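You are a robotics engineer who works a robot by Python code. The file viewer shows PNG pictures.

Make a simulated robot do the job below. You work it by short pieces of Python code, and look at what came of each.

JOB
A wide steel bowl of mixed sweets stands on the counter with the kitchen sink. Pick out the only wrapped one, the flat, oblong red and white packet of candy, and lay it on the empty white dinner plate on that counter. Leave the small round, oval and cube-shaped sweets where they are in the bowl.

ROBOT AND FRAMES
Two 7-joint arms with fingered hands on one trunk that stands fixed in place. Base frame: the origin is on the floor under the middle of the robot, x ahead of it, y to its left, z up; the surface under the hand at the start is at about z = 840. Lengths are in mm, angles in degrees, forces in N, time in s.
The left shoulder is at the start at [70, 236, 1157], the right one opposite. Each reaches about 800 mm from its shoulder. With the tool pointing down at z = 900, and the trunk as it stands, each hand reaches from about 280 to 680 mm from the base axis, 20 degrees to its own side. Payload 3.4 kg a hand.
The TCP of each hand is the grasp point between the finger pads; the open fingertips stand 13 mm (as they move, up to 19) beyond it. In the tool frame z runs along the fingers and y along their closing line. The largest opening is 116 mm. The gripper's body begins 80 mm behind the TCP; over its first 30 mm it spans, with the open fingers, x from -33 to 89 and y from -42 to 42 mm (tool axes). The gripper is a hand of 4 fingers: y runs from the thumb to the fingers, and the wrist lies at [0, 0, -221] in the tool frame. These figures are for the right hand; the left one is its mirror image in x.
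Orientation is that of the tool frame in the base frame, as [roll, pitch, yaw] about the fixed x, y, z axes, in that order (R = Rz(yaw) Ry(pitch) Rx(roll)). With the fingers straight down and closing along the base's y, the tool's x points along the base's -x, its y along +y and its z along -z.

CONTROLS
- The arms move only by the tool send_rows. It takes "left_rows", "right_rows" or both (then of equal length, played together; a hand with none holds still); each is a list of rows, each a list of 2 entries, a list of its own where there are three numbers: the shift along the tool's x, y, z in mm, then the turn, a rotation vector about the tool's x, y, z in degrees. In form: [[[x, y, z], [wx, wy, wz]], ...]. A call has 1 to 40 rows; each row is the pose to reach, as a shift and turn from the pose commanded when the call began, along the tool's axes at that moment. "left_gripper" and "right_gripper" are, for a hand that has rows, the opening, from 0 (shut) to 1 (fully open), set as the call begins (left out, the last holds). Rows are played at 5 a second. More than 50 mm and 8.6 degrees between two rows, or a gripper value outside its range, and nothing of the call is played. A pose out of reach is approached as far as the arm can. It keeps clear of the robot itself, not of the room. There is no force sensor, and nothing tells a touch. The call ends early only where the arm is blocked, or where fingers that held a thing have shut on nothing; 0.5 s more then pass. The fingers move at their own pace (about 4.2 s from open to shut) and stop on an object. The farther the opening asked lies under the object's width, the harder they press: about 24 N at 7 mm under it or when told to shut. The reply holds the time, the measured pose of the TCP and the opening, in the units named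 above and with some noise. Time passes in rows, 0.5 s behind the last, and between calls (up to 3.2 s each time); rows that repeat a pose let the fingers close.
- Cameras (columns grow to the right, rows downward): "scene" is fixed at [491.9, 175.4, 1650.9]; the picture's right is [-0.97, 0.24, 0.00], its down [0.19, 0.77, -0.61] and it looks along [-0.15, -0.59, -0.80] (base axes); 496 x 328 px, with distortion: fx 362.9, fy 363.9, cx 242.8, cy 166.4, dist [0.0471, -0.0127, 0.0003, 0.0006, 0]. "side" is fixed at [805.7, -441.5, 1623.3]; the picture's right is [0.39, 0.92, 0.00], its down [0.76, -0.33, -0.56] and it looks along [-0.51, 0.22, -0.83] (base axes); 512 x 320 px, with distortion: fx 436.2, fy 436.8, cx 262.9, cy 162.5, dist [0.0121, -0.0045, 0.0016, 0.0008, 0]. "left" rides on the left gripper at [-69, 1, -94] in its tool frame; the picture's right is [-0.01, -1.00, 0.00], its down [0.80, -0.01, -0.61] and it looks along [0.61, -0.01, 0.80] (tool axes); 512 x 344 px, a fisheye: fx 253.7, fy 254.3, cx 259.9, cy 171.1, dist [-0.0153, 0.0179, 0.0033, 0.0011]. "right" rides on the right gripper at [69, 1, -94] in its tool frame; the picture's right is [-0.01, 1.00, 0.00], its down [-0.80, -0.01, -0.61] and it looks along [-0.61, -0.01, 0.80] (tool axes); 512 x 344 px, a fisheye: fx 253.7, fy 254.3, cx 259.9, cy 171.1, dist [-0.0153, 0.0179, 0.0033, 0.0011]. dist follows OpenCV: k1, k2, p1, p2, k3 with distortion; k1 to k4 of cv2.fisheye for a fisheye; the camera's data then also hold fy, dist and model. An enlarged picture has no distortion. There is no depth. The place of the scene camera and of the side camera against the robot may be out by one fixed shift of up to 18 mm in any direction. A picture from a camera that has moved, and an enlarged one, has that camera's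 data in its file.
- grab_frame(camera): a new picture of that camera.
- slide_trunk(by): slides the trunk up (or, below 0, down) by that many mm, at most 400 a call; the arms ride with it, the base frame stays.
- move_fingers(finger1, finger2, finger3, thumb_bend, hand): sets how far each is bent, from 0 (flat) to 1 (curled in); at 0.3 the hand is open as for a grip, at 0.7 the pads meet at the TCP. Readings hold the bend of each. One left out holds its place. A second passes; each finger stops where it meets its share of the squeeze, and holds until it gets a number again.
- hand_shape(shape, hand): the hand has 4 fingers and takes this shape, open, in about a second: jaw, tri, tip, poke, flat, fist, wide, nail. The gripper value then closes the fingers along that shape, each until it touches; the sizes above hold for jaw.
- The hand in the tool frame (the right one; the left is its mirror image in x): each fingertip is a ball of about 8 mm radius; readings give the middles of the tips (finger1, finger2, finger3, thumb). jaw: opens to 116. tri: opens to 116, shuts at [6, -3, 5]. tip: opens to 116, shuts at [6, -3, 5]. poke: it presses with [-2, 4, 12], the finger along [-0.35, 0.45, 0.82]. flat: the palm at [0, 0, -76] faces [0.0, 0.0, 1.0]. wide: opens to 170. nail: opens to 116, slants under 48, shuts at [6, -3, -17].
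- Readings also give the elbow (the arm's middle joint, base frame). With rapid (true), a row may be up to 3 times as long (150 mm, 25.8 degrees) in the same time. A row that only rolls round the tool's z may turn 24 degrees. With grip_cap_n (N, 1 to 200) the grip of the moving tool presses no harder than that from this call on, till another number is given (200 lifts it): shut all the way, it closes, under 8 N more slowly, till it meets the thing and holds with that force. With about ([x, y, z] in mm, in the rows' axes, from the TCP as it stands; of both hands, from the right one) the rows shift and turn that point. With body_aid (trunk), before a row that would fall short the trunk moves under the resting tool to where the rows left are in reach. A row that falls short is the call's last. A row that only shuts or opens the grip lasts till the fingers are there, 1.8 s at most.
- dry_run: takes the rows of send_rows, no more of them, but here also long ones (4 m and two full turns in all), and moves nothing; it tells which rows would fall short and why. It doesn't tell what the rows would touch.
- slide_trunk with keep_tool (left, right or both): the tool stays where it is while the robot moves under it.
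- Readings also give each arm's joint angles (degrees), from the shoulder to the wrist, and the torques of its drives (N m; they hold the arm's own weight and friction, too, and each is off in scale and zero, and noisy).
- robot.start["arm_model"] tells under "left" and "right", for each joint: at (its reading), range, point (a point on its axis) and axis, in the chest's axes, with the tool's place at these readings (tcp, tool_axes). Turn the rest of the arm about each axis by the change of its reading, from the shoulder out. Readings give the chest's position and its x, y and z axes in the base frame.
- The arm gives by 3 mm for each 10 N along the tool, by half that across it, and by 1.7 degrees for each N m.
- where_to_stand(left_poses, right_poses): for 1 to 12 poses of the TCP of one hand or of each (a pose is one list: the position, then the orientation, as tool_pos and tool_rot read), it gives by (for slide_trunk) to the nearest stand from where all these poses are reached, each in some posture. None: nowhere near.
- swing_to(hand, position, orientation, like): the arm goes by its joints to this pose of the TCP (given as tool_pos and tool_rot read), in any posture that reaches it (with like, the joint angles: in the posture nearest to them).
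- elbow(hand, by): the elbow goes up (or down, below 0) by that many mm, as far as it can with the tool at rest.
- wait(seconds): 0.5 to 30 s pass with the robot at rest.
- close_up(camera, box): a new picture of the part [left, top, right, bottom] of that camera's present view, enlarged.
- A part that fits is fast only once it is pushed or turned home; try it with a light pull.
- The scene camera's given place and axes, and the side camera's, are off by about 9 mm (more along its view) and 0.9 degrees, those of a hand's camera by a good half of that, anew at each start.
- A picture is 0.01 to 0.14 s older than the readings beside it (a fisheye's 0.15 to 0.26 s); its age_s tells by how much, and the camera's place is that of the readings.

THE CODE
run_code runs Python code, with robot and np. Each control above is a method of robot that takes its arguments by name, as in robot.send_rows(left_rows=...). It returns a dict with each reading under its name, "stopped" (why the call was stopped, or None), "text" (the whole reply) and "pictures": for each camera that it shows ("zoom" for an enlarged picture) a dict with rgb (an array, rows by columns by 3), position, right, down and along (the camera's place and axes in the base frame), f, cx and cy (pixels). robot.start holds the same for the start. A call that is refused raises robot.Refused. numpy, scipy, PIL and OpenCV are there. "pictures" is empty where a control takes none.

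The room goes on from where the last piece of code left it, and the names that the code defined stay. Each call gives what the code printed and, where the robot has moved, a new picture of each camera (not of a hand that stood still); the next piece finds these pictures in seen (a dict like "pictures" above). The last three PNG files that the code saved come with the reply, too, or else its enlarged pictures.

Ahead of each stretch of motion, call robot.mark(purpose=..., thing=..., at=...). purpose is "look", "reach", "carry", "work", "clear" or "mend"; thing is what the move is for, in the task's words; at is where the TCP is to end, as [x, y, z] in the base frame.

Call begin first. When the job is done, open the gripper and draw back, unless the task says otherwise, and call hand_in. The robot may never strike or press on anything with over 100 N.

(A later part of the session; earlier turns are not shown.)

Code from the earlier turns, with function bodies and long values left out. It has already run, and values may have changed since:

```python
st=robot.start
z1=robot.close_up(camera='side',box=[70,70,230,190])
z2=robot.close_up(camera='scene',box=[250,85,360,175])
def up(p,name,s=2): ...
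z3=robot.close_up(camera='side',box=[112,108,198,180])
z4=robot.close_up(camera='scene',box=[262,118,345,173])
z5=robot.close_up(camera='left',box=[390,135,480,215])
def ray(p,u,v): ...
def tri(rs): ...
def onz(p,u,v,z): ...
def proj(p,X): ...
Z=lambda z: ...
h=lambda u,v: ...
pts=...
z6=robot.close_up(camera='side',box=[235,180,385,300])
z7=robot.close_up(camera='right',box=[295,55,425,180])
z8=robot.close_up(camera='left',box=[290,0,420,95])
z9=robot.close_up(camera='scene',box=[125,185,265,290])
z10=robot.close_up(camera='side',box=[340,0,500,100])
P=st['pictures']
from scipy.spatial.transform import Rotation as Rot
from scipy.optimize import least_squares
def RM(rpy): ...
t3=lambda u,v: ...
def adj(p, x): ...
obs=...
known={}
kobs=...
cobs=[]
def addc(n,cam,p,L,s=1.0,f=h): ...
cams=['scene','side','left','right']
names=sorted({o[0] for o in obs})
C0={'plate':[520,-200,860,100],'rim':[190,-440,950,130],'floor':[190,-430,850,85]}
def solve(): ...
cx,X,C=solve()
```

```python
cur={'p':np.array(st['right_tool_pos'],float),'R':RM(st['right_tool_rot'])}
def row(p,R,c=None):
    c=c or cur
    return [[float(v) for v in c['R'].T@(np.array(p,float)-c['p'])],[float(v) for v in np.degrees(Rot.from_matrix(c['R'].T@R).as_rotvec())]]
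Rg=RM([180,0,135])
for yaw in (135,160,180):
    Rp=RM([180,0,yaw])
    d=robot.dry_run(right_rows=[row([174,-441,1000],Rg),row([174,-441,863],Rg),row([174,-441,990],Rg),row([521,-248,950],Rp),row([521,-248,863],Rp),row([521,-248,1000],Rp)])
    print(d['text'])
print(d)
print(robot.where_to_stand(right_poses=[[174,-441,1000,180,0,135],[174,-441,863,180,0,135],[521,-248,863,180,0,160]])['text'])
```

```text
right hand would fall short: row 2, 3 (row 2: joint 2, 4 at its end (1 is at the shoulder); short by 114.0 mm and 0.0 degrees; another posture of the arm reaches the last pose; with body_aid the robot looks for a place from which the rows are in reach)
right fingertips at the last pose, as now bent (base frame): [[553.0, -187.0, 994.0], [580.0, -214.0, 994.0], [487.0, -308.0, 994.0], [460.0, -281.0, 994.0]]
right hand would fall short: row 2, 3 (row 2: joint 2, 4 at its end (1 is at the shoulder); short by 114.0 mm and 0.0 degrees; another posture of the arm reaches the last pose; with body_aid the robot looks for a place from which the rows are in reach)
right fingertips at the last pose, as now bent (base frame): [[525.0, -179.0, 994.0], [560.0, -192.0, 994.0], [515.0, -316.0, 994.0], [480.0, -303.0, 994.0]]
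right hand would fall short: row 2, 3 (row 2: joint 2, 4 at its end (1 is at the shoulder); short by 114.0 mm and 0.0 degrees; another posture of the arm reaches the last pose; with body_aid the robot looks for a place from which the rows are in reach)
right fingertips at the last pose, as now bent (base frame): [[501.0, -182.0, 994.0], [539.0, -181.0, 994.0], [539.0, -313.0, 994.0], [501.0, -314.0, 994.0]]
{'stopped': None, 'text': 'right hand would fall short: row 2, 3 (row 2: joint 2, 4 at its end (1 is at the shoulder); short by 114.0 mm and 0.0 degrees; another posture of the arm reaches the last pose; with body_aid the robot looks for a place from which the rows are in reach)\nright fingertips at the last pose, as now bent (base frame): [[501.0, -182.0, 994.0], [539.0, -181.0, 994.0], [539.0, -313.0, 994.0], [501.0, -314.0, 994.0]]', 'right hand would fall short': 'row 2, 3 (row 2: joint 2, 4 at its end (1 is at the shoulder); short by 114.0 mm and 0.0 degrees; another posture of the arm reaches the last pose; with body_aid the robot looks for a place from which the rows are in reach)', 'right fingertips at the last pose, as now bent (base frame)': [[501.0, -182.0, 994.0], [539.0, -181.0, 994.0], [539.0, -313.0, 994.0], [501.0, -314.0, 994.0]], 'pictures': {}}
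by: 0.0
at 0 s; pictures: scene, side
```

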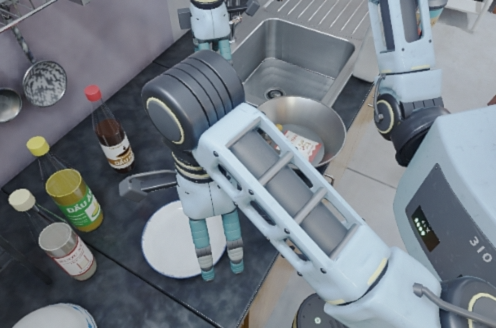

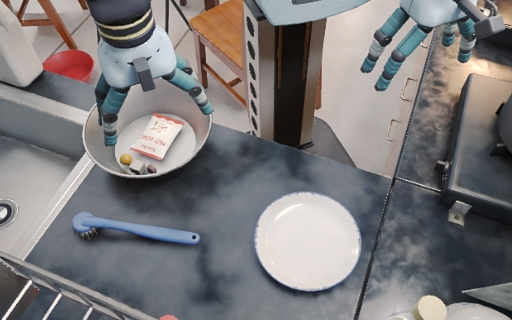

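```python
AM=st['arm_model']
def fk(q,hand='right',dz=0,full=False):
    m=AM[hand];R=np.eye(3);t=np.zeros(3);pp=[]
    for i in range(7):
        a=np.array(m['axis'][i]);a=a/np.linalg.norm(a);p=np.array(m['point'][i])
        pp.append(R@p+t)
        Ri=Rot.from_rotvec(a*np.radians(q[i]-m['at'][i])).as_matrix()
        t=t+R@(p-Ri@p);R=R@Ri
    Cc=np.array(st['chest axes']).T;c0=np.array(st['chest position'])+[0,0,dz]
    tp=c0+Cc@(R@np.array(m['tcp'])+t);TR=Cc@R@np.array(m['tool_axes']).T
    if full:return tp,TR,np.array([c0+Cc@p for p in pp])
    return tp,TR
q0=np.array(st['right_joint angles']);print(fk(q0,full=True))
rng=np.array(AM['right']['range'])
def ik(p,R,qi,dz=0,w=0.0):
    def f(q):
        a,B=fk(q,dz=dz);return np.r_[a-p,np.degrees(Rot.from_matrix(B@R.T).as_rotvec())*5,w*(q-qi)]
    s=least_squares(f,np.clip(qi,rng[:,0]+.1,rng[:,1]-.1),bounds=(rng[:,0],rng[:,1]),max_nfev=60)
    return s.x,np.linalg.norm(s.fun[:6])
rs=np.random.RandomState(0)
for dz in (0,-150):
  sols=[]
  for i in range(60):
    q,e=ik(np.array([174,-441,863.]),Rg,rs.uniform(rng[:,0],rng[:,1]),dz)
    if e<.5:sols.append(q)
  print('dz',dz)
  for q in sorted(sols,key=lambda q:q[1]):
    print(q,fk(q,dz=dz,full=True)[2][3],round(min((q-rng[:,0]).min(),(rng[:,1]-q).min()),1))
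```

```text
(array([ 393.3, -434.7, 1177.5]), array([[-1., -0.,  0.],
       [-0.,  1., -0.],
       [-0., -0., -1.]]), array([[  70.7, -168.3, 1157.9],
       [  70.7, -235.2, 1157.9],
       [  68. , -287.5, 1221.2],
       [  90.6, -409.8, 1369.5],
       [ 186.7, -430.2, 1393.9],
       [ 393. , -434.5, 1398.9],
       [ 393.1, -434.6, 1343.9]]))
dz 0
[ 52.1 -19.5  88.7 142.5 122.3 110.2  18.4] [ 282.  -170.7  994. ] 1.5
[  51.4  -19.5   88.3  142.5  -57.3 -110.7 -161.2] [ 280.3 -170.7  991.8] 1.5
[  45.8  -19.2   85.3  142.5  -53.8 -114.7 -158.2] [ 264.2 -172.   972.9] 0.3
[ 45.9 -19.2  85.4 142.5 126.1 114.6  21.7] [ 264.5 -172.   973.2] 0.4
[ 45.9 -19.2  85.4 142.5 126.1 114.7  21.7] [ 264.5 -172.   973.2] 0.3
[  67.5  -18.8   96.9  142.5  -65.8  -98.3 -168.1] [ 317.  -173.8 1052. ] 1.5
[ 74.4 -17.8 100.4 142.5 111.1  92.7   9.5] [ 328.4 -178.3 1080.2] 1.5
[  77.4  -17.3  102.   142.5  -70.2  -90.2 -171.4] [ 332.5 -180.8 1093.2] 0.6
[ 84.8 -15.5 105.6 142.5 106.6  83.8   6.4] [ 339.9 -188.7 1125.5] 1.5
[ 84.9 -15.5 105.7 142.5 106.6  83.7   6.4] [ 340.  -188.8 1126.1] 1.5
[100.9 -10.  112.8 142.5 100.2  68.9   2.8] [ 341.9 -213.7 1198.5] 1.5
[106.5  -7.5 114.9 142.5  97.8  63.3   1.8] [ 337.5 -225.2 1224.4] 1.5
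[109.5  -6.1 116.  142.5  96.6  60.3   1.4] [ 334.  -231.6 1237.5] 1.5
[115.7  -2.9 118.  142.5  93.9  53.9   0.7] [ 323.9 -246.5 1264.9] 1.5
[116.   -2.8 118.1 142.5  93.8  53.6   0.7] [ 323.3 -247.2 1266.2] 1.5
[116.9  -2.3 118.3 142.5  93.4  52.6   0.6] [ 321.5 -249.5 1270. ] 1.5
[125.1   2.3 120.3 142.5  89.5  44.    0.3] [ 302.1 -270.8 1302.4] 1.5
[126.4   3.1 120.6 142.5  88.7  42.6   0.3] [ 298.2 -274.6 1307.5] 1.5
[136.5   9.2 122.  142.5  82.5  31.8   1.7] [ 265.1 -302.9 1340.4] 1.5
[137.2   9.7 122.1 142.5  81.9  31.    1.9] [ 262.4 -305.  1342.5] 1.5
[148.7  16.8 122.3 142.5  69.6  19.1   9. ] [ 216.3 -337.2 1367.9] 1.5
[153.5  19.6 121.9 142.5  60.5  14.7  16. ] [ 196.  -349.7 1374.4] 1.5
[ -46.    20.5   58.2  142.4   54.2 -114.2  -58.1] [ -97.  -353.9  975.1] 0.8
[ -52.4   24.1   59.1  142.4   58.7 -108.9  -54.3] [-110.2 -369.4 1000.1] 1.6
[ -54.8   25.4   59.6  142.4   60.1 -106.9  -53.1] [-114.1 -374.8 1009.7] 1.6
[169.8  28.4 119.  142.5 152.   -8.8 -82. ] [ 125.1 -387.4 1380.5] 0.2
[170.   28.5 118.9 142.5 150.8  -8.9 -80.9] [ 124.3 -387.8 1380.4] 0.0
[-64.4  30.1  62.  142.4  65.4 -98.9 -48.9] [-125.3 -394.5 1049. ] 1.6
[ 64.6 136.7 -95.4 142.5  82.9 -61.4 -38.3] [ -92.5 -443.6 1232.6] 1.5
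[ 36.4 137.5 -80.4 142.5 -88.8  42.6 142.9] [ -33.8 -441.  1307.5] 1.5
[ 36.2 137.5 -80.3 142.5  91.3 -42.4 -37.1] [ -33.1 -440.8 1308.1] 1.5
[ 24.1 139.6 -74.3 142.5  96.1 -33.8 -38. ] [   0.2 -433.6 1334.8] 1.5
[ 23.7 139.7 -74.  142.5 -83.7  33.6 142. ] [   1.4 -433.3 1335.6] 1.5
[ 23.6 139.7 -74.  142.5  96.4 -33.5 -38.1] [   1.6 -433.3 1335.8] 1.5
[ 21.9 140.1 -73.2 142.5  97.2 -32.2 -38.3] [   6.8 -431.9 1339.2] 1.5
[  87.9  140.3 -107.1  142.5   76.1  -77.5  -41.5] [-122.1 -431.3 1156.7] 1.5
[  95.4  142.3 -110.5  142.5   73.7  -83.   -43. ] [-127.1 -424.  1129.2] 1.5
[  6.8 144.5 -66.6 142.5 107.9 -20.8 -44. ] [  57.6 -415.7 1365. ] 1.5
[  6.6 144.5 -66.5 142.5 -71.8  20.6 135.8] [  58.3 -415.4 1365.3] 1.5
[  0.8 146.7 -64.4 142.5 -64.1  16.2 130.1] [  80.  -407.1 1372.4] 0.3
[  0.8 146.7 -64.4 142.5 -64.   16.1 130. ] [  80.3 -407.  1372.5] 0.3
[  0.4 146.9 -64.2 142.5 -63.3  15.8 129.5] [  81.8 -406.4 1372.9] 0.1
[  0.1 147.  -64.1 142.5 -62.8  15.6 129.1] [  82.9 -405.9 1373.2] 0.0
dz -150
[ 133.7  -19.6   93.9  142.3 -126.4  -66.2 -158.3] [ 265.3 -170.5 1191.3] 1.7
[ 114.   -19.1   83.2  142.3 -115.5  -81.  -167.5] [ 314.2 -172.6 1119.7] 1.7
[ 140.1  -19.    97.3  142.3 -130.7  -61.9 -154.4] [ 245.5 -173.1 1211. ] 1.7
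[ 105.7  -17.9   78.9  142.3 -111.7  -87.7 -170.4] [ 328.3 -178.1 1085.9] 1.6
[ 148.   -17.7  101.4  142.3 -137.   -56.8 -148.8] [ 218.2 -178.6 1233.1] 1.7
[ 101.8  -17.1   76.9  142.3 -110.   -90.9 -171.6] [ 333.4 -181.6 1069.6] 0.4
[151.8 -16.9 103.3 142.2  39.6  54.5  34.3] [ 204.4 -182.1 1242.4] 1.8
[ 101.3  -16.9   76.6  142.3 -109.7  -91.4 -171.8] [ 334.1 -182.2 1067. ] 0.2
[155.8 -16.  105.3 142.2  35.7  52.3  37.9] [ 188.9 -186.5 1251.5] 1.8
[ 93.1 -14.7  72.6 142.2  73.7  98.6   5.8] [ 341.4 -192.  1031. ] 1.8
[ 84.5 -11.8  68.7 142.2  77.1 106.5   3.7] [ 343.7 -205.3  992. ] 1.8
[ 169.6  -11.4  111.7  142.3 -160.6  -46.2 -126.8] [ 130.6 -207.  1274.9] 0.4
[ 82.  -10.8  67.7 142.2  78.1 108.9   3.2] [ 343.3 -209.7  980.7] 1.8
[ 79.2  -9.7  66.5 142.2  79.3 111.6   2.6] [ 342.1 -215.2  967.6] 1.8
[ 76.1  -8.3  65.3 142.2  80.5 114.7   2. ] [ 340.  -221.5  953.4] 0.3
[ 75.9  -8.2  65.2 142.2  80.6 114.8   2. ] [ 339.9 -221.8  952.7] 0.2
[105.5 137.4 -78.8 142.3 -79.5 112.3 140.8] [-106.3 -441.1  964.6] 1.7
[105.  137.5 -78.5 142.3 -79.4 111.9 140.7] [-107.  -440.9  966.2] 1.7
[102.7 137.9 -77.3 142.3 -78.7 110.4 140.4] [-110.  -439.6  973.6] 1.7
[ 102.2  138.   -77.1  142.3  101.4 -110.   -39.7] [-110.7 -439.3  975.3] 1.7
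[  99.1  138.5  -75.5  142.3  102.3 -107.8  -40.2] [-114.5 -437.3  985.7] 1.7
[ 97.6 138.8 -74.8 142.3 -77.3 106.8 139.6] [-116.  -436.3  990.4] 1.7
[  96.3  139.1  -74.2  142.3  103.1 -105.9  -40.6] [-117.4 -435.3  994.9] 1.7
[ 91.1 140.3 -71.7 142.3 -75.3 102.2 138.4] [-122.3 -431.  1013.3] 1.7
[ 87.6 141.2 -70.1 142.3 105.9 -99.6 -42.3] [-125.  -427.5 1026. ] 1.7
[ 86.8 141.4 -69.7 142.3 -73.9  99.1 137.6] [-125.4 -426.8 1028.8] 1.7
[ 80.6 143.4 -67.1 142.3 108.3 -94.4 -43.9] [-128.5 -419.5 1052.3] 1.7
[ 78.2 144.2 -66.1 142.3 109.2 -92.6 -44.5] [-129.1 -416.4 1061.4] 1.7
[ 75.9 145.1 -65.2 142.3 -69.9  90.7 134.8] [-129.3 -413.2 1070.7] 1.7
[ 75.7 145.2 -65.2 142.3 110.2 -90.6 -45.2] [-129.3 -412.8 1071.5] 1.7
[ 74.6 145.6 -64.8 142.3 110.6 -89.8 -45.5] [-129.3 -411.3 1075.6] 1.4
[ 72.9 146.3 -64.1 142.3 111.3 -88.4 -46.1] [-129.2 -408.7 1082.5] 0.7
[ 72.4 146.5 -63.9 142.3 -68.5  88.  133.8] [-129.1 -407.9 1084.6] 0.5
[ 71.8 146.7 -63.7 142.3 111.8 -87.5 -46.4] [-129.  -406.9 1087.1] 0.3
[ 71.7 146.8 -63.7 142.3 111.8 -87.4 -46.4] [-129.  -406.7 1087.5] 0.2
[ 71.6 146.8 -63.7 142.3 -68.1  87.4 133.5] [-128.9 -406.7 1087.7] 0.2
[ 71.4 146.9 -63.6 142.3 111.9 -87.2 -46.5] [-128.9 -406.3 1088.5] 0.1
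[ 71.3 146.9 -63.6 142.3 -68.   87.1 133.4] [-128.8 -406.1 1089. ] 0.1
[ 71.2 147.  -63.6 142.3 112.  -87.  -46.6] [-128.9 -406.  1089.3] 0.0
[ 71.1 147.  -63.5 142.3 -67.9  87.  133.4] [-128.8 -405.8 1089.8] 0.0
[ 71.1 147.  -63.5 142.3 -67.9  87.  133.4] [-128.8 -405.8 1089.8] 0.0
at 0 s; pictures: none, as the robot has not moved
```

```python
from scipy.spatial.transform import Slerp
from scipy.interpolate import CubicSpline, PchipInterpolator
def Rt(yaw,tilt): return RM([180,0,yaw])@Rot.from_euler('y',tilt,degrees=True).as_matrix()
print(Rt(135,10)[:,2]*100)
def seg(p0,R0,p1,R1,n,ease=True):
    sl=Slerp([0,1],Rot.from_matrix([R0,R1]));out=[]
    for i in range(1,n+1):
        s=i/n
        if ease:s=.5-.5*np.cos(np.pi*s)
        out.append((np.array(p0)*(1-s)+np.array(p1)*s,sl(s).as_matrix()))
    return out
G=np.array([174,-441,863.])
for th,tg in ((15,0),(15,3),(15,5),(10,4),(8,8),(20,8),(20,20)):
    H=G+[10,-10,115]
    path=seg(cur['p'],cur['R'],H,Rt(135,th),12)+seg(H,Rt(135,th),G,Rt(135,tg),6,False)+seg(G,Rt(135,tg),H,Rt(135,th),6,False)+seg(H,Rt(135,th),[521,-248,940],Rt(160,tg),10,False)+seg([521,-248,940],Rt(160,tg),[521,-248,863],Rt(160,tg),3,False)
    d=robot.dry_run(right_rows=[row(*x) for x in path]);print(th,tg,d['text'].split('\n')[0])
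```

```text
[-12.3  12.3 -98.5]
15 0 every row is in reach
15 3 every row is in reach
15 5 every row is in reach
10 4 every row is in reach
8 8 every row is in reach
20 8 every row is in reach
20 20 every row is in reach
at 0 s; pictures: scene, side
```

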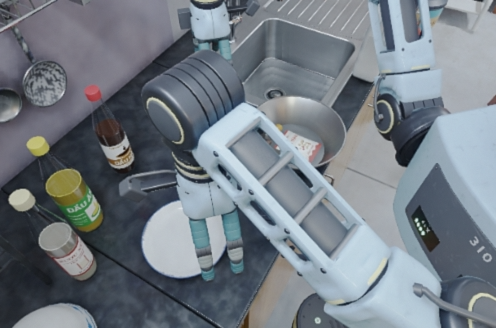

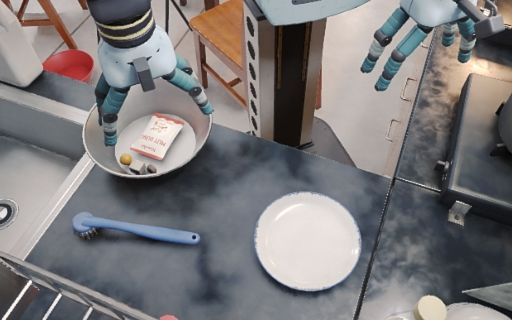

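```python
def go(path,**kw):
    r=robot.send_rows(right_rows=[row(*x) for x in path],**kw)
    cur['p'],cur['R']=np.array(path[-1][0],float),path[-1][1]
    print('stopped',r['stopped'])
    print('\n'.join(l for l in r['text'].split('\n') if not l.startswith('left')))
    return r
H=G+[10,-10,112]
path=seg(cur['p'],cur['R'],H,Rt(135,10),12)
robot.mark(purpose='reach',thing='red and white packet of candy',at=[174,-441,863])
r1=go(path,right_gripper=0.88)
```

```text
stopped None
clock: 3.6
right_tool_pos: [183.2, -449.8, 974.6]
right_tool_rot: [179.7, -10.0, 135.3]
right_width: 100.7
right_shape: jaw
right_bend: [0.35, 0.35, 0.35, 0.35]
right_fingertips: [[18.9, 59.4, 4.0], [-18.5, 58.9, 3.7], [-18.8, -58.7, 5.4], [18.8, -59.1, 4.5]]
right_joint angles: [55.0, 139.8, -65.7, 134.0, -63.9, 79.7, 129.8]
right_joint torques: [-0.33, 7.52, 3.73, -0.98, 0.06, 0.24, -0.01]
right_elbow: [-81.8, -430.5, 1279.5]
right joints allow a turn about the tool's z of: [50.0, -310.0]
trunk travel left (down, up): [-664.0, 276.0]
chest position: [1.7, -2.2, 1156.6]
chest axes: [[1.0, 0.0, -0.0015], [0.0, 1.0, 0.002], [0.0015, -0.002, 1.0]]
at 4 s; pictures: scene, right, side
```

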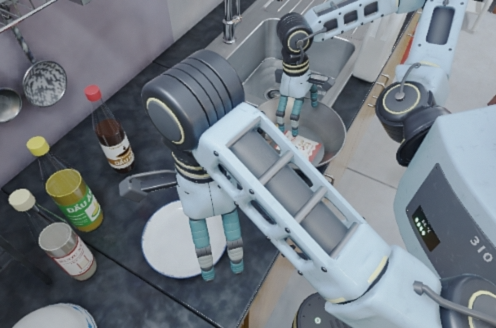

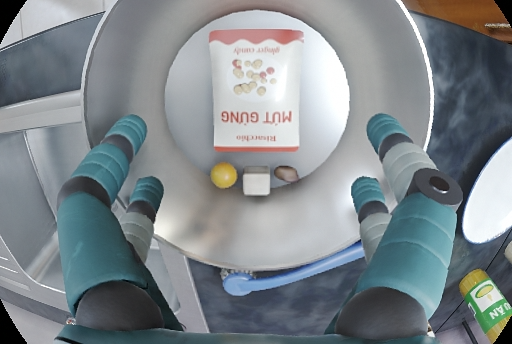

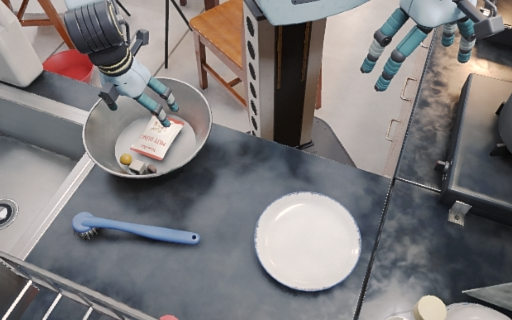

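```python
S1=dict(seen)
y1=robot.close_up(camera='right',box=[150,0,365,210])
y2=robot.close_up(camera='side',box=[110,75,215,150])
y3=robot.close_up(camera='scene',box=[255,80,350,150])
for n,z in (('a',y1),('b',y2),('c',y3)): up(Z(z),n+'.png')
R=RM(r1['right_tool_rot'])
for i,t in enumerate(r1['right_fingertips']):
    v=known['h'+str(i)]=np.array(r1['right_tool_pos'])+R@np.array(t)
    print(i,v,proj(adj(Z(y2),cx['side']),v)*2,proj(adj(Z(y3),cx['scene']),v)*2)
for n in X: print(n,proj(adj(Z(y1),cx['right']),X[n])*2)
```

```text
0 [ 211.3 -394.   974.2] [[610.4 270.7]] [[434.5 493.9]]
1 [ 237.2 -420.3  968. ] [[536.5 404.2]] [[307.9 456.4]]
2 [ 154.4 -503.8  965.7] [[ 93.1 269.7]] [[492.2 202.1]]
3 [ 127.9 -478.2  973.1] [[167.  137.9]] [[615.5 227.6]]
A [[321.9 252.9]]
B [[722.1 251.8]]
C [[680.3 770.3]]
D [[364.1 770.3]]
ball [[393.9 863.4]]
cookie [[545.4 538.3]]
corner [[3074.8   16.5]]
hole [[1082.5 1136.2]]
red1 [[578.4 450.4]]
at 4 s; pictures: a.png, b.png, c.png
```

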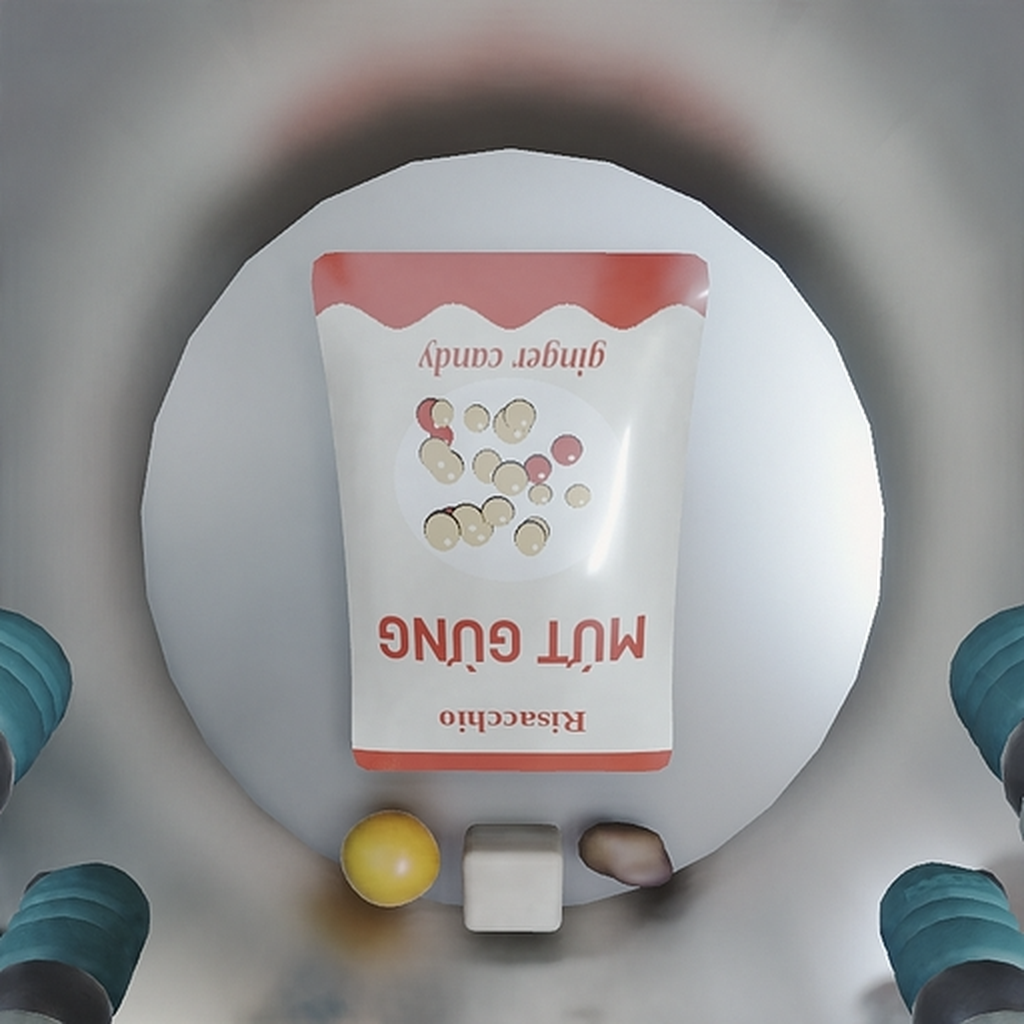

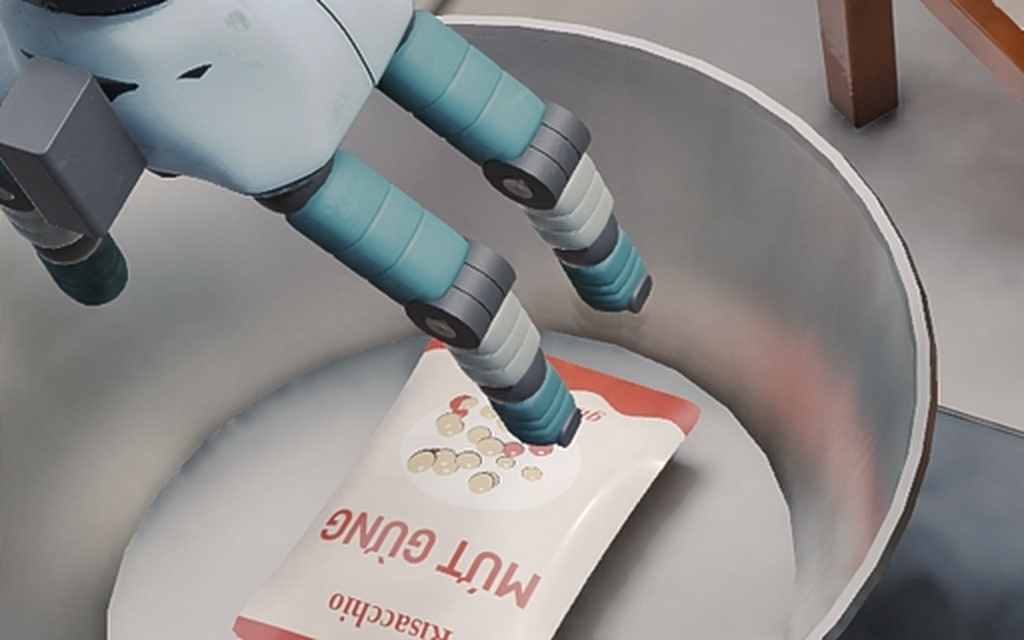

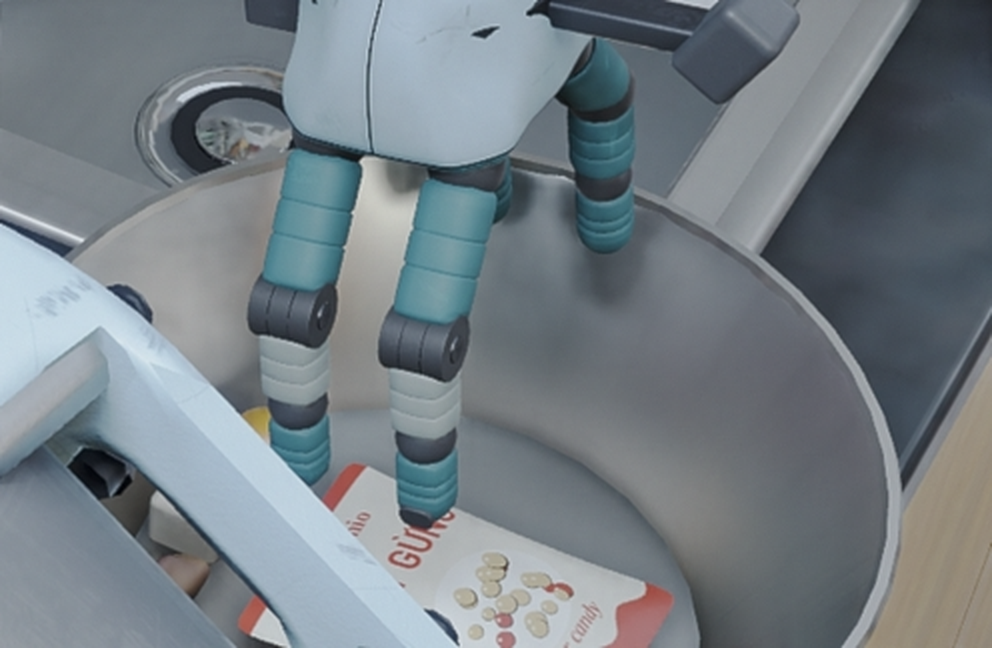

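```python
for n,uv in {'A':(313,254),'B':(709,255),'C':(671,769),'D':(355,769),'ball':(390,858),'cookie':(532,537),'red1':(567,450)}.items():
    obs.append((n,'right',Z(y1),*h(*uv),.6))
kobs+=[('h0','side',Z(y2),*h(613,281),1.5),('h1','side',Z(y2),*h(540,413),1.5),('h2','side',Z(y2),*h(94,272),1.5),
('h0','scene',Z(y3),*h(426,494),1.5),('h1','scene',Z(y3),*h(300,458),1.5),('h3','scene',Z(y3),*h(606,225),1.5)]
addc('floor','right',Z(y1),[(510,149),(325,199),(186,345),(141,518),(172,678),(258,805),(884,521),(840,347),(701,200),(852,682),(765,808),(600,900)],.7)
addc('rim','right',S1['right'],[(83,90),(432,90),(250,268),(190,254),(330,254),(105,20),(410,20)],1.5,f=lambda u,v:(u,v))
cx,X,C=solve()
cen=np.mean([X[k] for k in 'ABCD'],0);ax=(X['C']+X['D']-X['A']-X['B'])/2
print(cen,np.degrees(np.arctan2(ax[1],ax[0])),np.linalg.norm(ax),np.linalg.norm(X['A']-X['B']))
pa=adj(Z(y1),cx['right'])
print(np.linalg.norm(onz(pa,*h(344,540),cen[2])-onz(pa,*h(679,540),cen[2])))
print('ball r',49/2/pa['f']*((X['ball']-pa['position'])@pa['along']))
for i in range(4):print(proj(adj(S1['right'],cx['right']),known['h%d'%i]),proj(S1['right'],known['h%d'%i]))
```

```text
rms 0.5295416986094446 2.676079011059528
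scene [ 0.6 -6.3 22.4 -0.2  0.3  0.2]
side [-9.   3.8  0.9  0.1 -0.6  0.4]
left [ 1.8 -2.7  0.3 -0.1  0.1  0.3]
right [ 2.2 -2.3  1.6  0.1 -0.1 -0.3]
A [ 105.3 -430.2  860.9] [1.3 1.1 2. ]
B [ 159.9 -375.3  860.4] [1.2 0.9 1.9]
C [ 237.3 -451.8  859.9] [1.  1.  1.7]
D [ 181.8 -507.   860.8] [1.1 1.2 1.9]
ball [ 204.5 -520.6  861. ] [1.1 1.2 1.8]
cookie [ 171.9 -435.7  873.3] [1.1 1.  1.8]
corner [461.9 -12.3 832.9] [2.  2.6 4.3]
hole [ 428.7 -444.5  851. ] [1.1 1.1 2.2]
red1 [ 165.  -419.2  870.8] [1.1 1.  1.8]
plate [ 519.7 -248.3  860.3   99.7] [1.  1.  2.  0.4]
rim [ 181.5 -452.2  920.7  129.5] [1.1 1.  1.5 0.4]
floor [ 181.4 -451.9  847.1   88.3] [1.  1.  1.8 0.4]
[ 171.1 -441.1  860.5] -44.878083700179666 108.58521298050924 77.37893335897323
74.23479369315721
ball r 12.753141825160403
[[387.7 130.5]] [[389.1 125.2]]
[[368.2 192.2]] [[370.2 186.5]]
[[151.8 189.9]] [[156.  185.5]]
[[131.6 130. ]] [[136.6 125.5]]
at 4 s; pictures: none, as the robot has not moved
```

```python
G=np.array([171.6,-441.7,864.]);Rg=Rt(135,2)
path=seg(cur['p'],cur['R'],G,Rg,9)
d=robot.dry_run(right_rows=[row(*x) for x in path]);print(d['text'])
if 'every row' in d['text']:
    robot.mark(purpose='reach',thing='red and white packet of candy',at=G.tolist())
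    r2=go(path)
```

```text
every row is in reach
right fingertips at the last pose, as now bent (base frame): [[199.0, -387.0, 860.0], [226.0, -413.0, 859.0], [143.0, -497.0, 858.0], [116.0, -470.0, 859.0]]
stopped None
clock: 5.8
right_tool_pos: [171.3, -441.9, 863.2]
right_tool_rot: [179.8, -2.0, 135.2]
right_width: 100.7
right_shape: jaw
right_bend: [0.35, 0.35, 0.35, 0.35]
right_fingertips: [[18.9, 59.4, 4.0], [-18.5, 58.9, 3.7], [-18.3, -59.5, 4.5], [18.8, -59.1, 4.5]]
right_joint angles: [50.5, 136.7, -87.3, 141.8, -90.0, 53.4, 140.1]
right_joint torques: [-1.37, 8.2, 2.83, 0.05, -0.13, 0.01, 0.04]
right_elbow: [-66.7, -446.3, 1271.9]
right joints allow a turn about the tool's z of: [30.0, -310.0]
trunk travel left (down, up): [-664.0, 276.0]
chest position: [1.6, -2.2, 1156.8]
chest axes: [[1.0, 0.0, -0.0015], [0.0, 1.0, 0.002], [0.0015, -0.002, 1.0]]
at 6 s; pictures: scene, right, side
```

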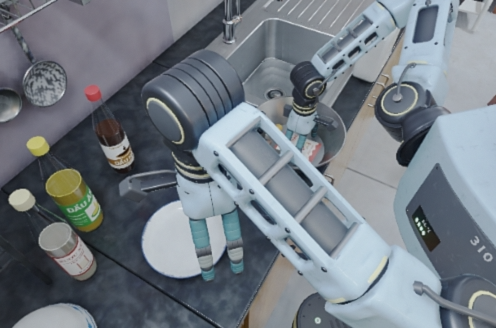

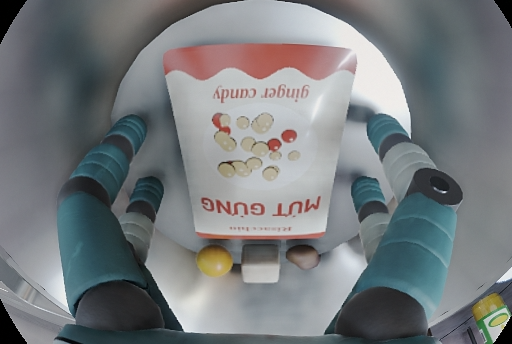

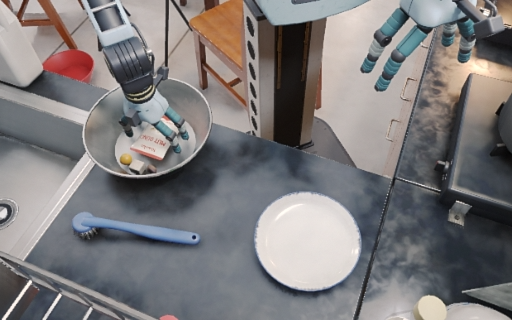

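```python
S2=dict(seen)
r3=go([(G,Rg)],right_gripper=0.0,grip_cap_n=9)
y4=robot.close_up(camera='side',box=[110,105,205,180]);up(Z(y4),'a.png')
```

```text
stopped None
clock: 7.7
right_tool_pos: [171.3, -441.9, 863.2]
right_tool_rot: [179.8, -2.0, 135.2]
right_width: 68.5
right_shape: jaw
right_bend: [0.45, 0.45, 0.46, 0.47]
right_fingertips: [[18.8, 43.8, 5.0], [-19.3, 44.0, 4.1], [-19.0, -42.4, 5.2], [19.3, -42.2, 3.4]]
right_joint angles: [50.5, 136.7, -87.3, 141.8, -90.0, 53.4, 140.1]
right_joint torques: [-0.49, 8.24, 2.94, -0.16, -0.05, 0.05, -0.01]
right_elbow: [-66.7, -446.3, 1271.9]
right joints allow a turn about the tool's z of: [30.0, -310.0]
trunk travel left (down, up): [-664.0, 276.0]
chest position: [1.7, -2.2, 1156.7]
chest axes: [[1.0, 0.0, -0.0015], [0.0, 1.0, 0.002], [0.0015, -0.002, 1.0]]
at 8 s; pictures: scene, right, side, a.png
```

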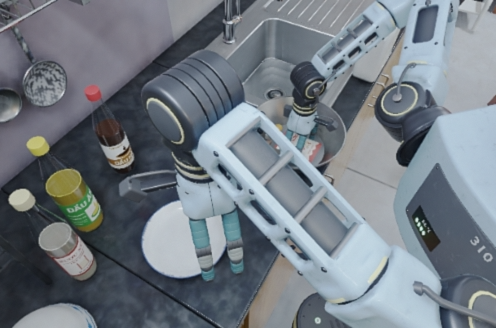

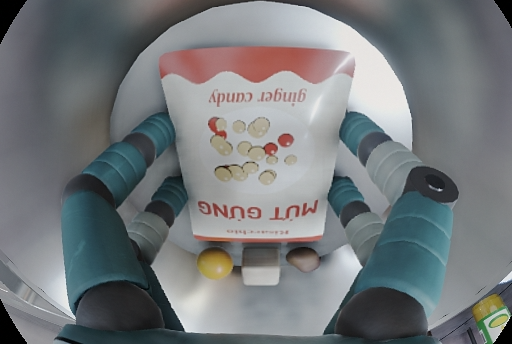

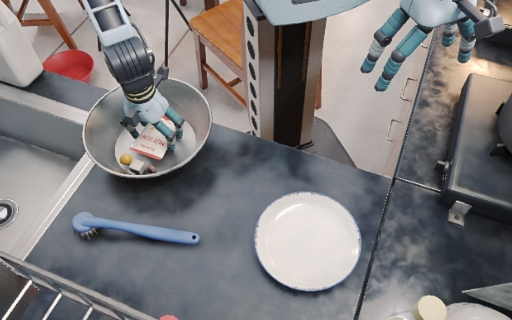

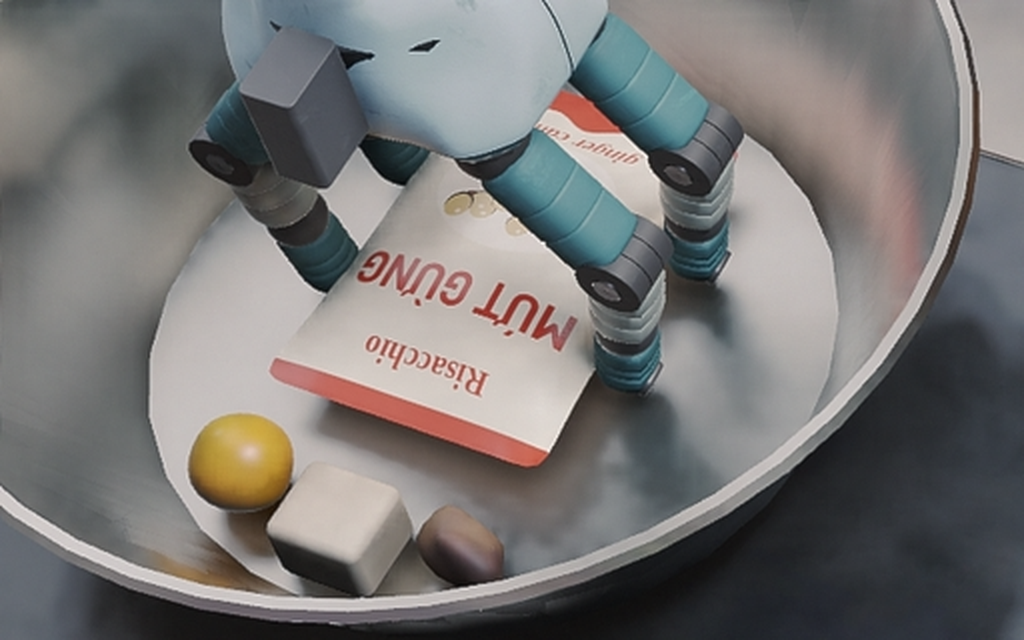

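```python
PL=np.array([520.5,-248.3,890.])
def bez(Ps,s):
    Ps=[np.array(p,float) for p in Ps]
    while len(Ps)>1:Ps=[a*(1-s)+b*s for a,b in zip(Ps,Ps[1:])]
    return Ps[0]
Ps=[G,G+[0,0,105],G+[10,-8,150],[470,-280,990],PL+[0,0,50],PL]
ss=np.linspace(0,1,400);cv=np.array([bez(Ps,s) for s in ss]);L=np.r_[0,np.cumsum(np.linalg.norm(np.diff(cv,axis=0),axis=1))]
n=24;path=[]
for i in range(1,n+1):
    l=L[-1]*(.5-.5*np.cos(np.pi*i/n));p=bez(Ps,np.interp(l,L,ss))
    tilt=float(PchipInterpolator([0,90,350,L[-1]],[2,7,2,2])(l));yaw=135+15*np.clip((l-120)/(L[-1]-150),0,1)
    path.append((p,Rt(yaw,tilt)))
    loc=np.array([[x,y,13] for x in(-27,27) for y in(-54,54)]+[[x,y,5] for x in(-55,55) for y in(-40,40)])
    W=p+loc@path[-1][1].T
    cl=np.hypot(np.linalg.norm(W[:,:2]-C['rim'][:2],axis=1)-C['rim'][3],W[:,2]-C['rim'][2]).min()
    print(p,round(tilt,1),round(yaw),round(cl),round(W[:,2].min()))
d=robot.dry_run(right_rows=[row(*x) for x in path]);print(d['text'])
if 'every row' in d['text'] and min(p[2] for p,_ in path if 50<np.linalg.norm(p[:2]-G[:2])<220)>955:
    robot.mark(purpose='carry',thing='red and white packet of candy',at=[520.5,-248.3,861])
    r4=go(path)
```

```text
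[ 171.6 -441.7  866.2] 2.2 135 76 852
[ 171.6 -441.7  872.6] 2.7 135 70 858
[ 171.9 -441.7  883.2] 3.5 135 63 869
[ 172.9 -441.5  897.8] 4.6 135 54 883
[ 176.2 -440.4  915.8] 5.8 135 49 900
[ 184.5 -436.9  935.5] 6.8 135 49 919
[ 200.2 -429.5  953.1] 7.0 135 46 937
[ 221.8 -418.4  965.7] 6.7 135 35 950
[ 247.  -405.1  973.7] 6.2 137 38 958
[ 274.2 -390.4  978.2] 5.4 138 53 963
[ 302.5 -374.7  979.9] 4.5 139 50 965
[ 331.2 -358.6  979.5] 3.6 141 45 965
[ 359.8 -342.4  977.1] 2.8 142 49 963
[ 387.7 -326.4  973.1] 2.2 143 66 959
[ 414.4 -311.   967.7] 2.0 145 89 954
[ 439.3 -296.6  960.8] 2.0 146 115 947
[ 461.9 -283.3  952.6] 2.0 147 139 939
[ 481.7 -271.6  943.2] 2.0 148 160 929
[ 497.9 -262.   932.4] 2.0 149 179 918
[ 509.9 -254.8  920.6] 2.0 150 193 907
[ 517.  -250.5  908.6] 2.0 150 202 895
[ 519.8 -248.7  898.6] 2.0 150 206 885
[ 520.5 -248.3  892.2] 2.0 150 208 878
[ 520.5 -248.3  890. ] 2.0 150 208 876
every row is in reach
right fingertips at the last pose, as now bent (base frame): [[525.0, -200.0, 885.0], [558.0, -219.0, 884.0], [514.0, -295.0, 884.0], [482.0, -275.0, 886.0]]
stopped None
clock: 12.9
right_tool_pos: [519.6, -247.8, 889.9]
right_tool_rot: [179.9, -2.1, 150.2]
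right_width: 68.3
right_shape: jaw
right_bend: [0.45, 0.45, 0.46, 0.48]
right_fingertips: [[18.8, 43.8, 5.0], [-19.3, 44.0, 4.1], [-19.0, -42.4, 5.2], [19.3, -42.2, 3.4]]
right_joint angles: [60.2, 43.1, -55.6, 87.9, -110.4, 102.0, 156.3]
right_joint torques: [9.09, 3.38, 4.89, 1.27, -0.1, -0.01, -0.02]
right_elbow: [266.8, -407.3, 1063.2]
right joints allow a turn about the tool's z of: [20.0, -330.0]
trunk travel left (down, up): [-664.0, 276.0]
chest position: [4.0, -0.4, 1158.1]
chest axes: [[1.0, 0.0, -0.0032], [0.0, 1.0, 0.0015], [0.0032, -0.0015, 1.0]]
at 13 s; pictures: scene, right, side
```

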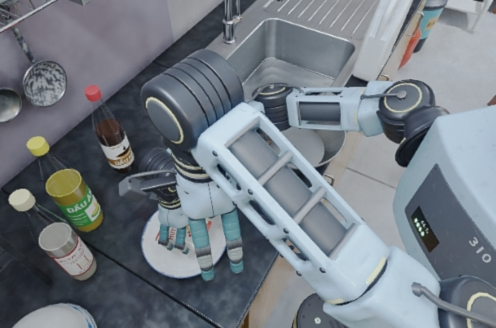

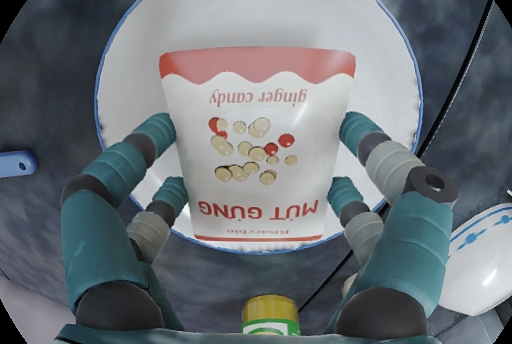

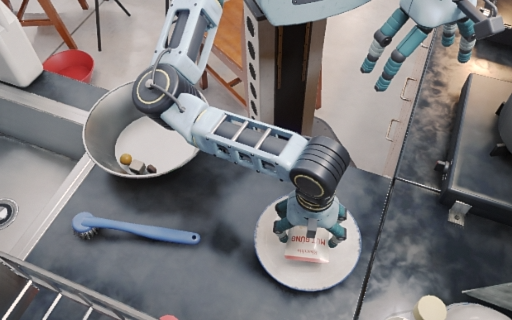

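```python
S4=dict(seen)
y5=robot.close_up(camera='side',box=[245,195,375,297]);up(Z(y5),'a.png')
y6=robot.close_up(camera='scene',box=[135,205,235,285]);up(Z(y6),'b.png')
up(S4['right'],'c.png',3)
pa=adj(S4['right'],cx['right'])
uv={'A':(160,55),'B':(355,53),'C':(323,239),'D':(193,239)}
for z in (886,888,890,892,894):
    Q={k:onz(pa,*v,z) for k,v in uv.items()}
    print(z,np.linalg.norm(Q['A']-Q['B']),np.linalg.norm(Q['C']-Q['D']),np.linalg.norm(Q['A']-Q['D']),np.mean(list(Q.values()),0))
```

```text
886 76.86692658518287 80.27842669428068 107.42865048711023 [ 518.4 -248.3  886. ]
888 75.29718315141457 78.6390150672665 105.23478862489759 [ 517.2 -247.6  888. ]
890 73.72743971764626 76.99960344025229 103.04092676268499 [ 516.1 -246.9  890. ]
892 72.15769628387797 75.36019181323809 100.8470649004724 [ 514.9 -246.2  892. ]
894 70.58795285010967 73.72078018622388 98.65320303825976 [ 513.8 -245.5  894. ]
at 13 s; pictures: a.png, b.png, c.png
```

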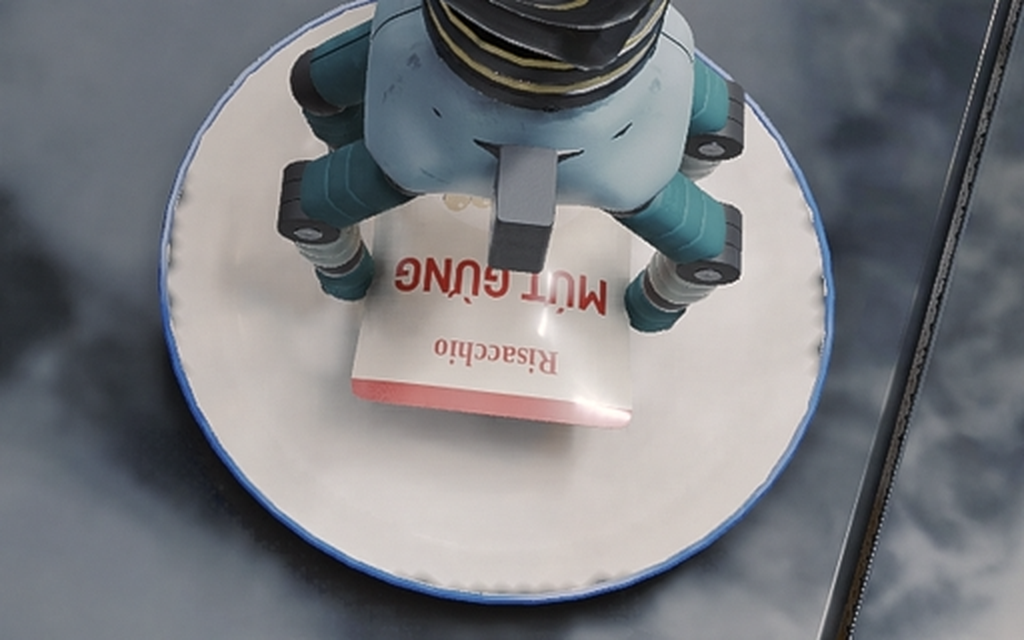

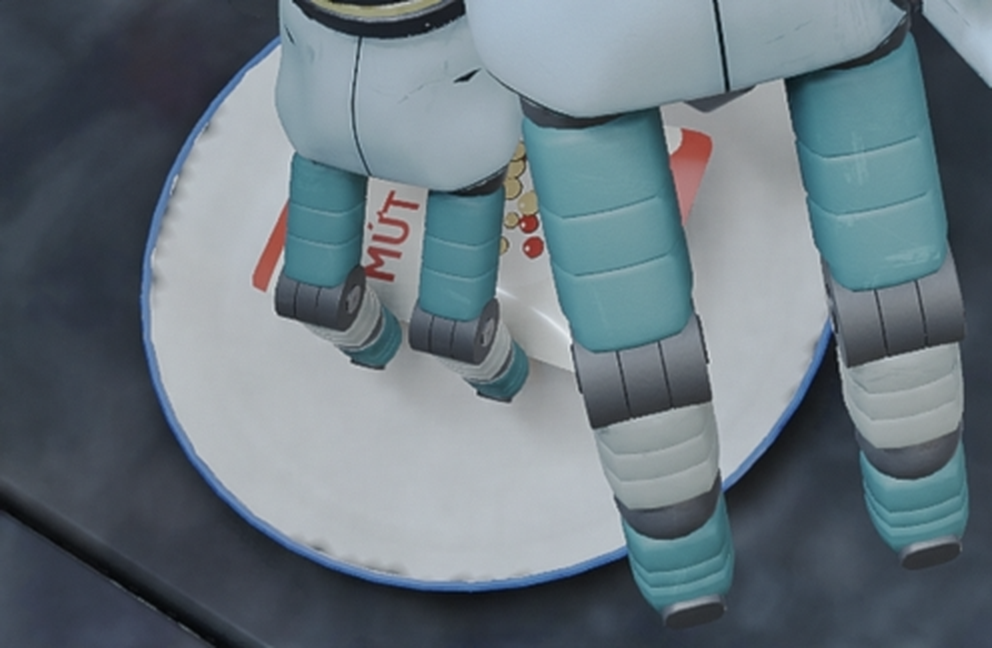

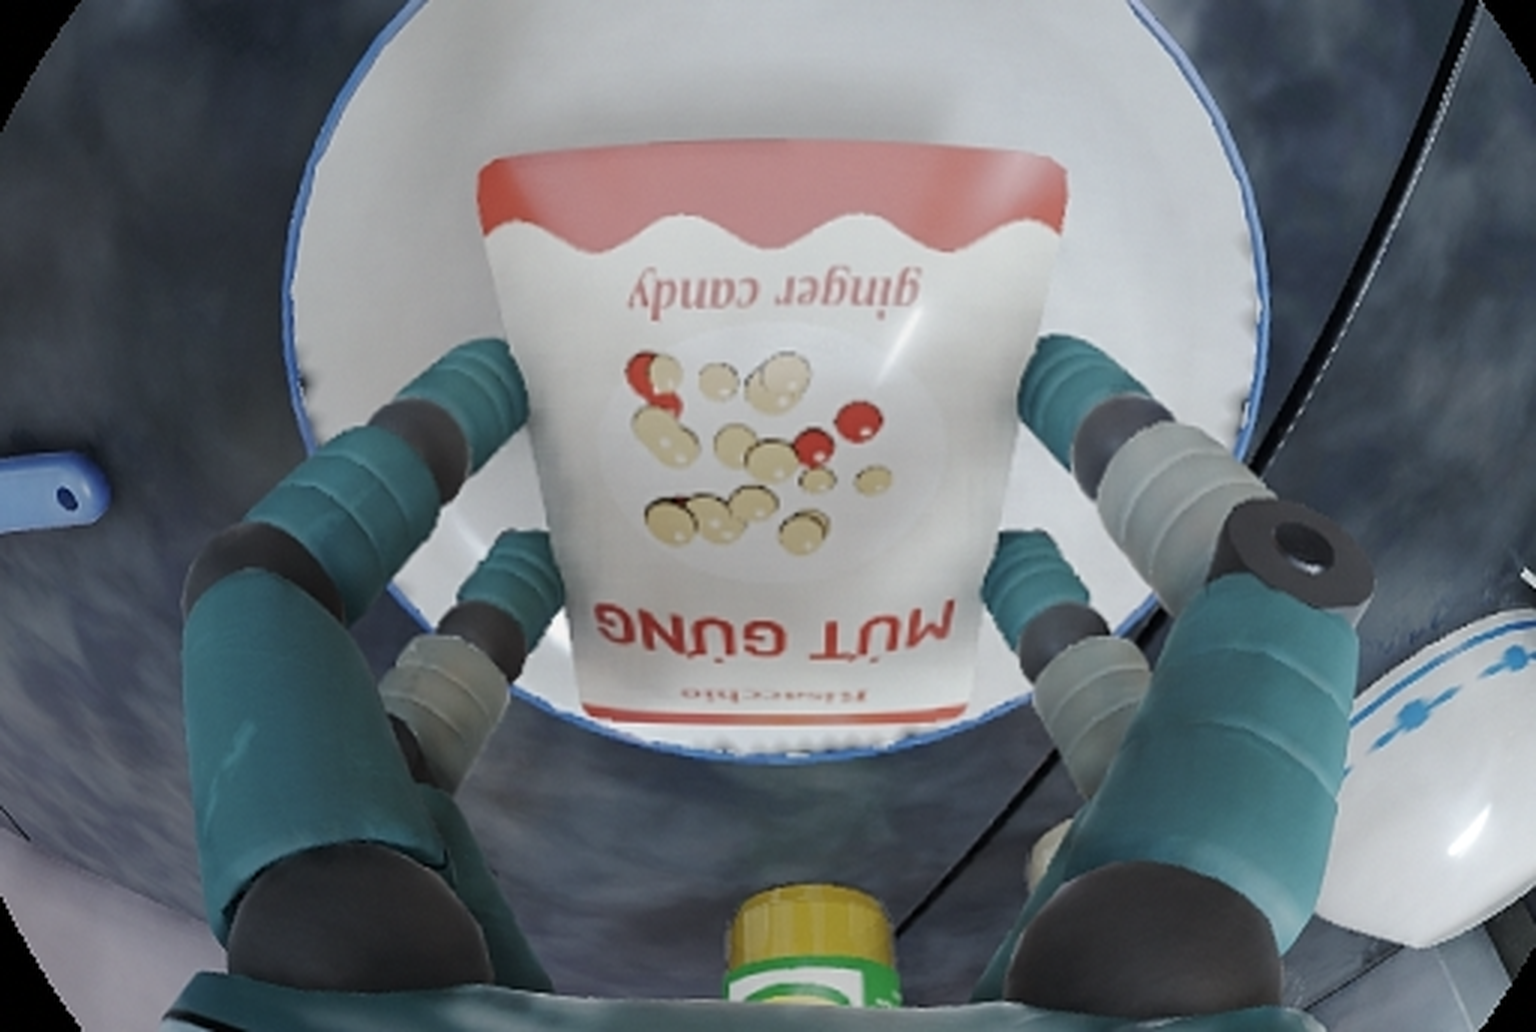

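```python
Rp=cur['R'].copy();PD=np.array([520.5,-248.3,861.5])
r5=go(seg(cur['p'],Rp,PD,Rp,5))
y5=robot.close_up(camera='side',box=[245,195,375,297]);up(Z(y5),'a.png')
y6=robot.close_up(camera='scene',box=[135,205,235,285]);up(Z(y6),'b.png')
```

```text
stopped None
clock: 14.3
right_tool_pos: [518.7, -247.9, 860.4]
right_tool_rot: [179.8, -2.1, 150.2]
right_width: 68.3
right_shape: jaw
right_bend: [0.45, 0.45, 0.46, 0.48]
right_fingertips: [[18.8, 43.8, 5.0], [-19.3, 44.0, 4.1], [-19.0, -42.4, 5.2], [19.3, -42.2, 3.4]]
right_joint angles: [57.7, 42.8, -56.9, 86.8, -112.0, 98.5, 155.7]
right_joint torques: [8.53, 3.47, 4.5, 1.52, -0.04, 0.05, 0.01]
right_elbow: [261.5, -401.7, 1054.3]
right joints allow a turn about the tool's z of: [30.0, -330.0]
trunk travel left (down, up): [-664.0, 276.0]
chest position: [4.0, -0.5, 1158.2]
chest axes: [[1.0, 0.0, -0.0032], [0.0, 1.0, 0.0015], [0.0032, -0.0015, 1.0]]
at 14 s; pictures: scene, right, side, a.png, b.png
```

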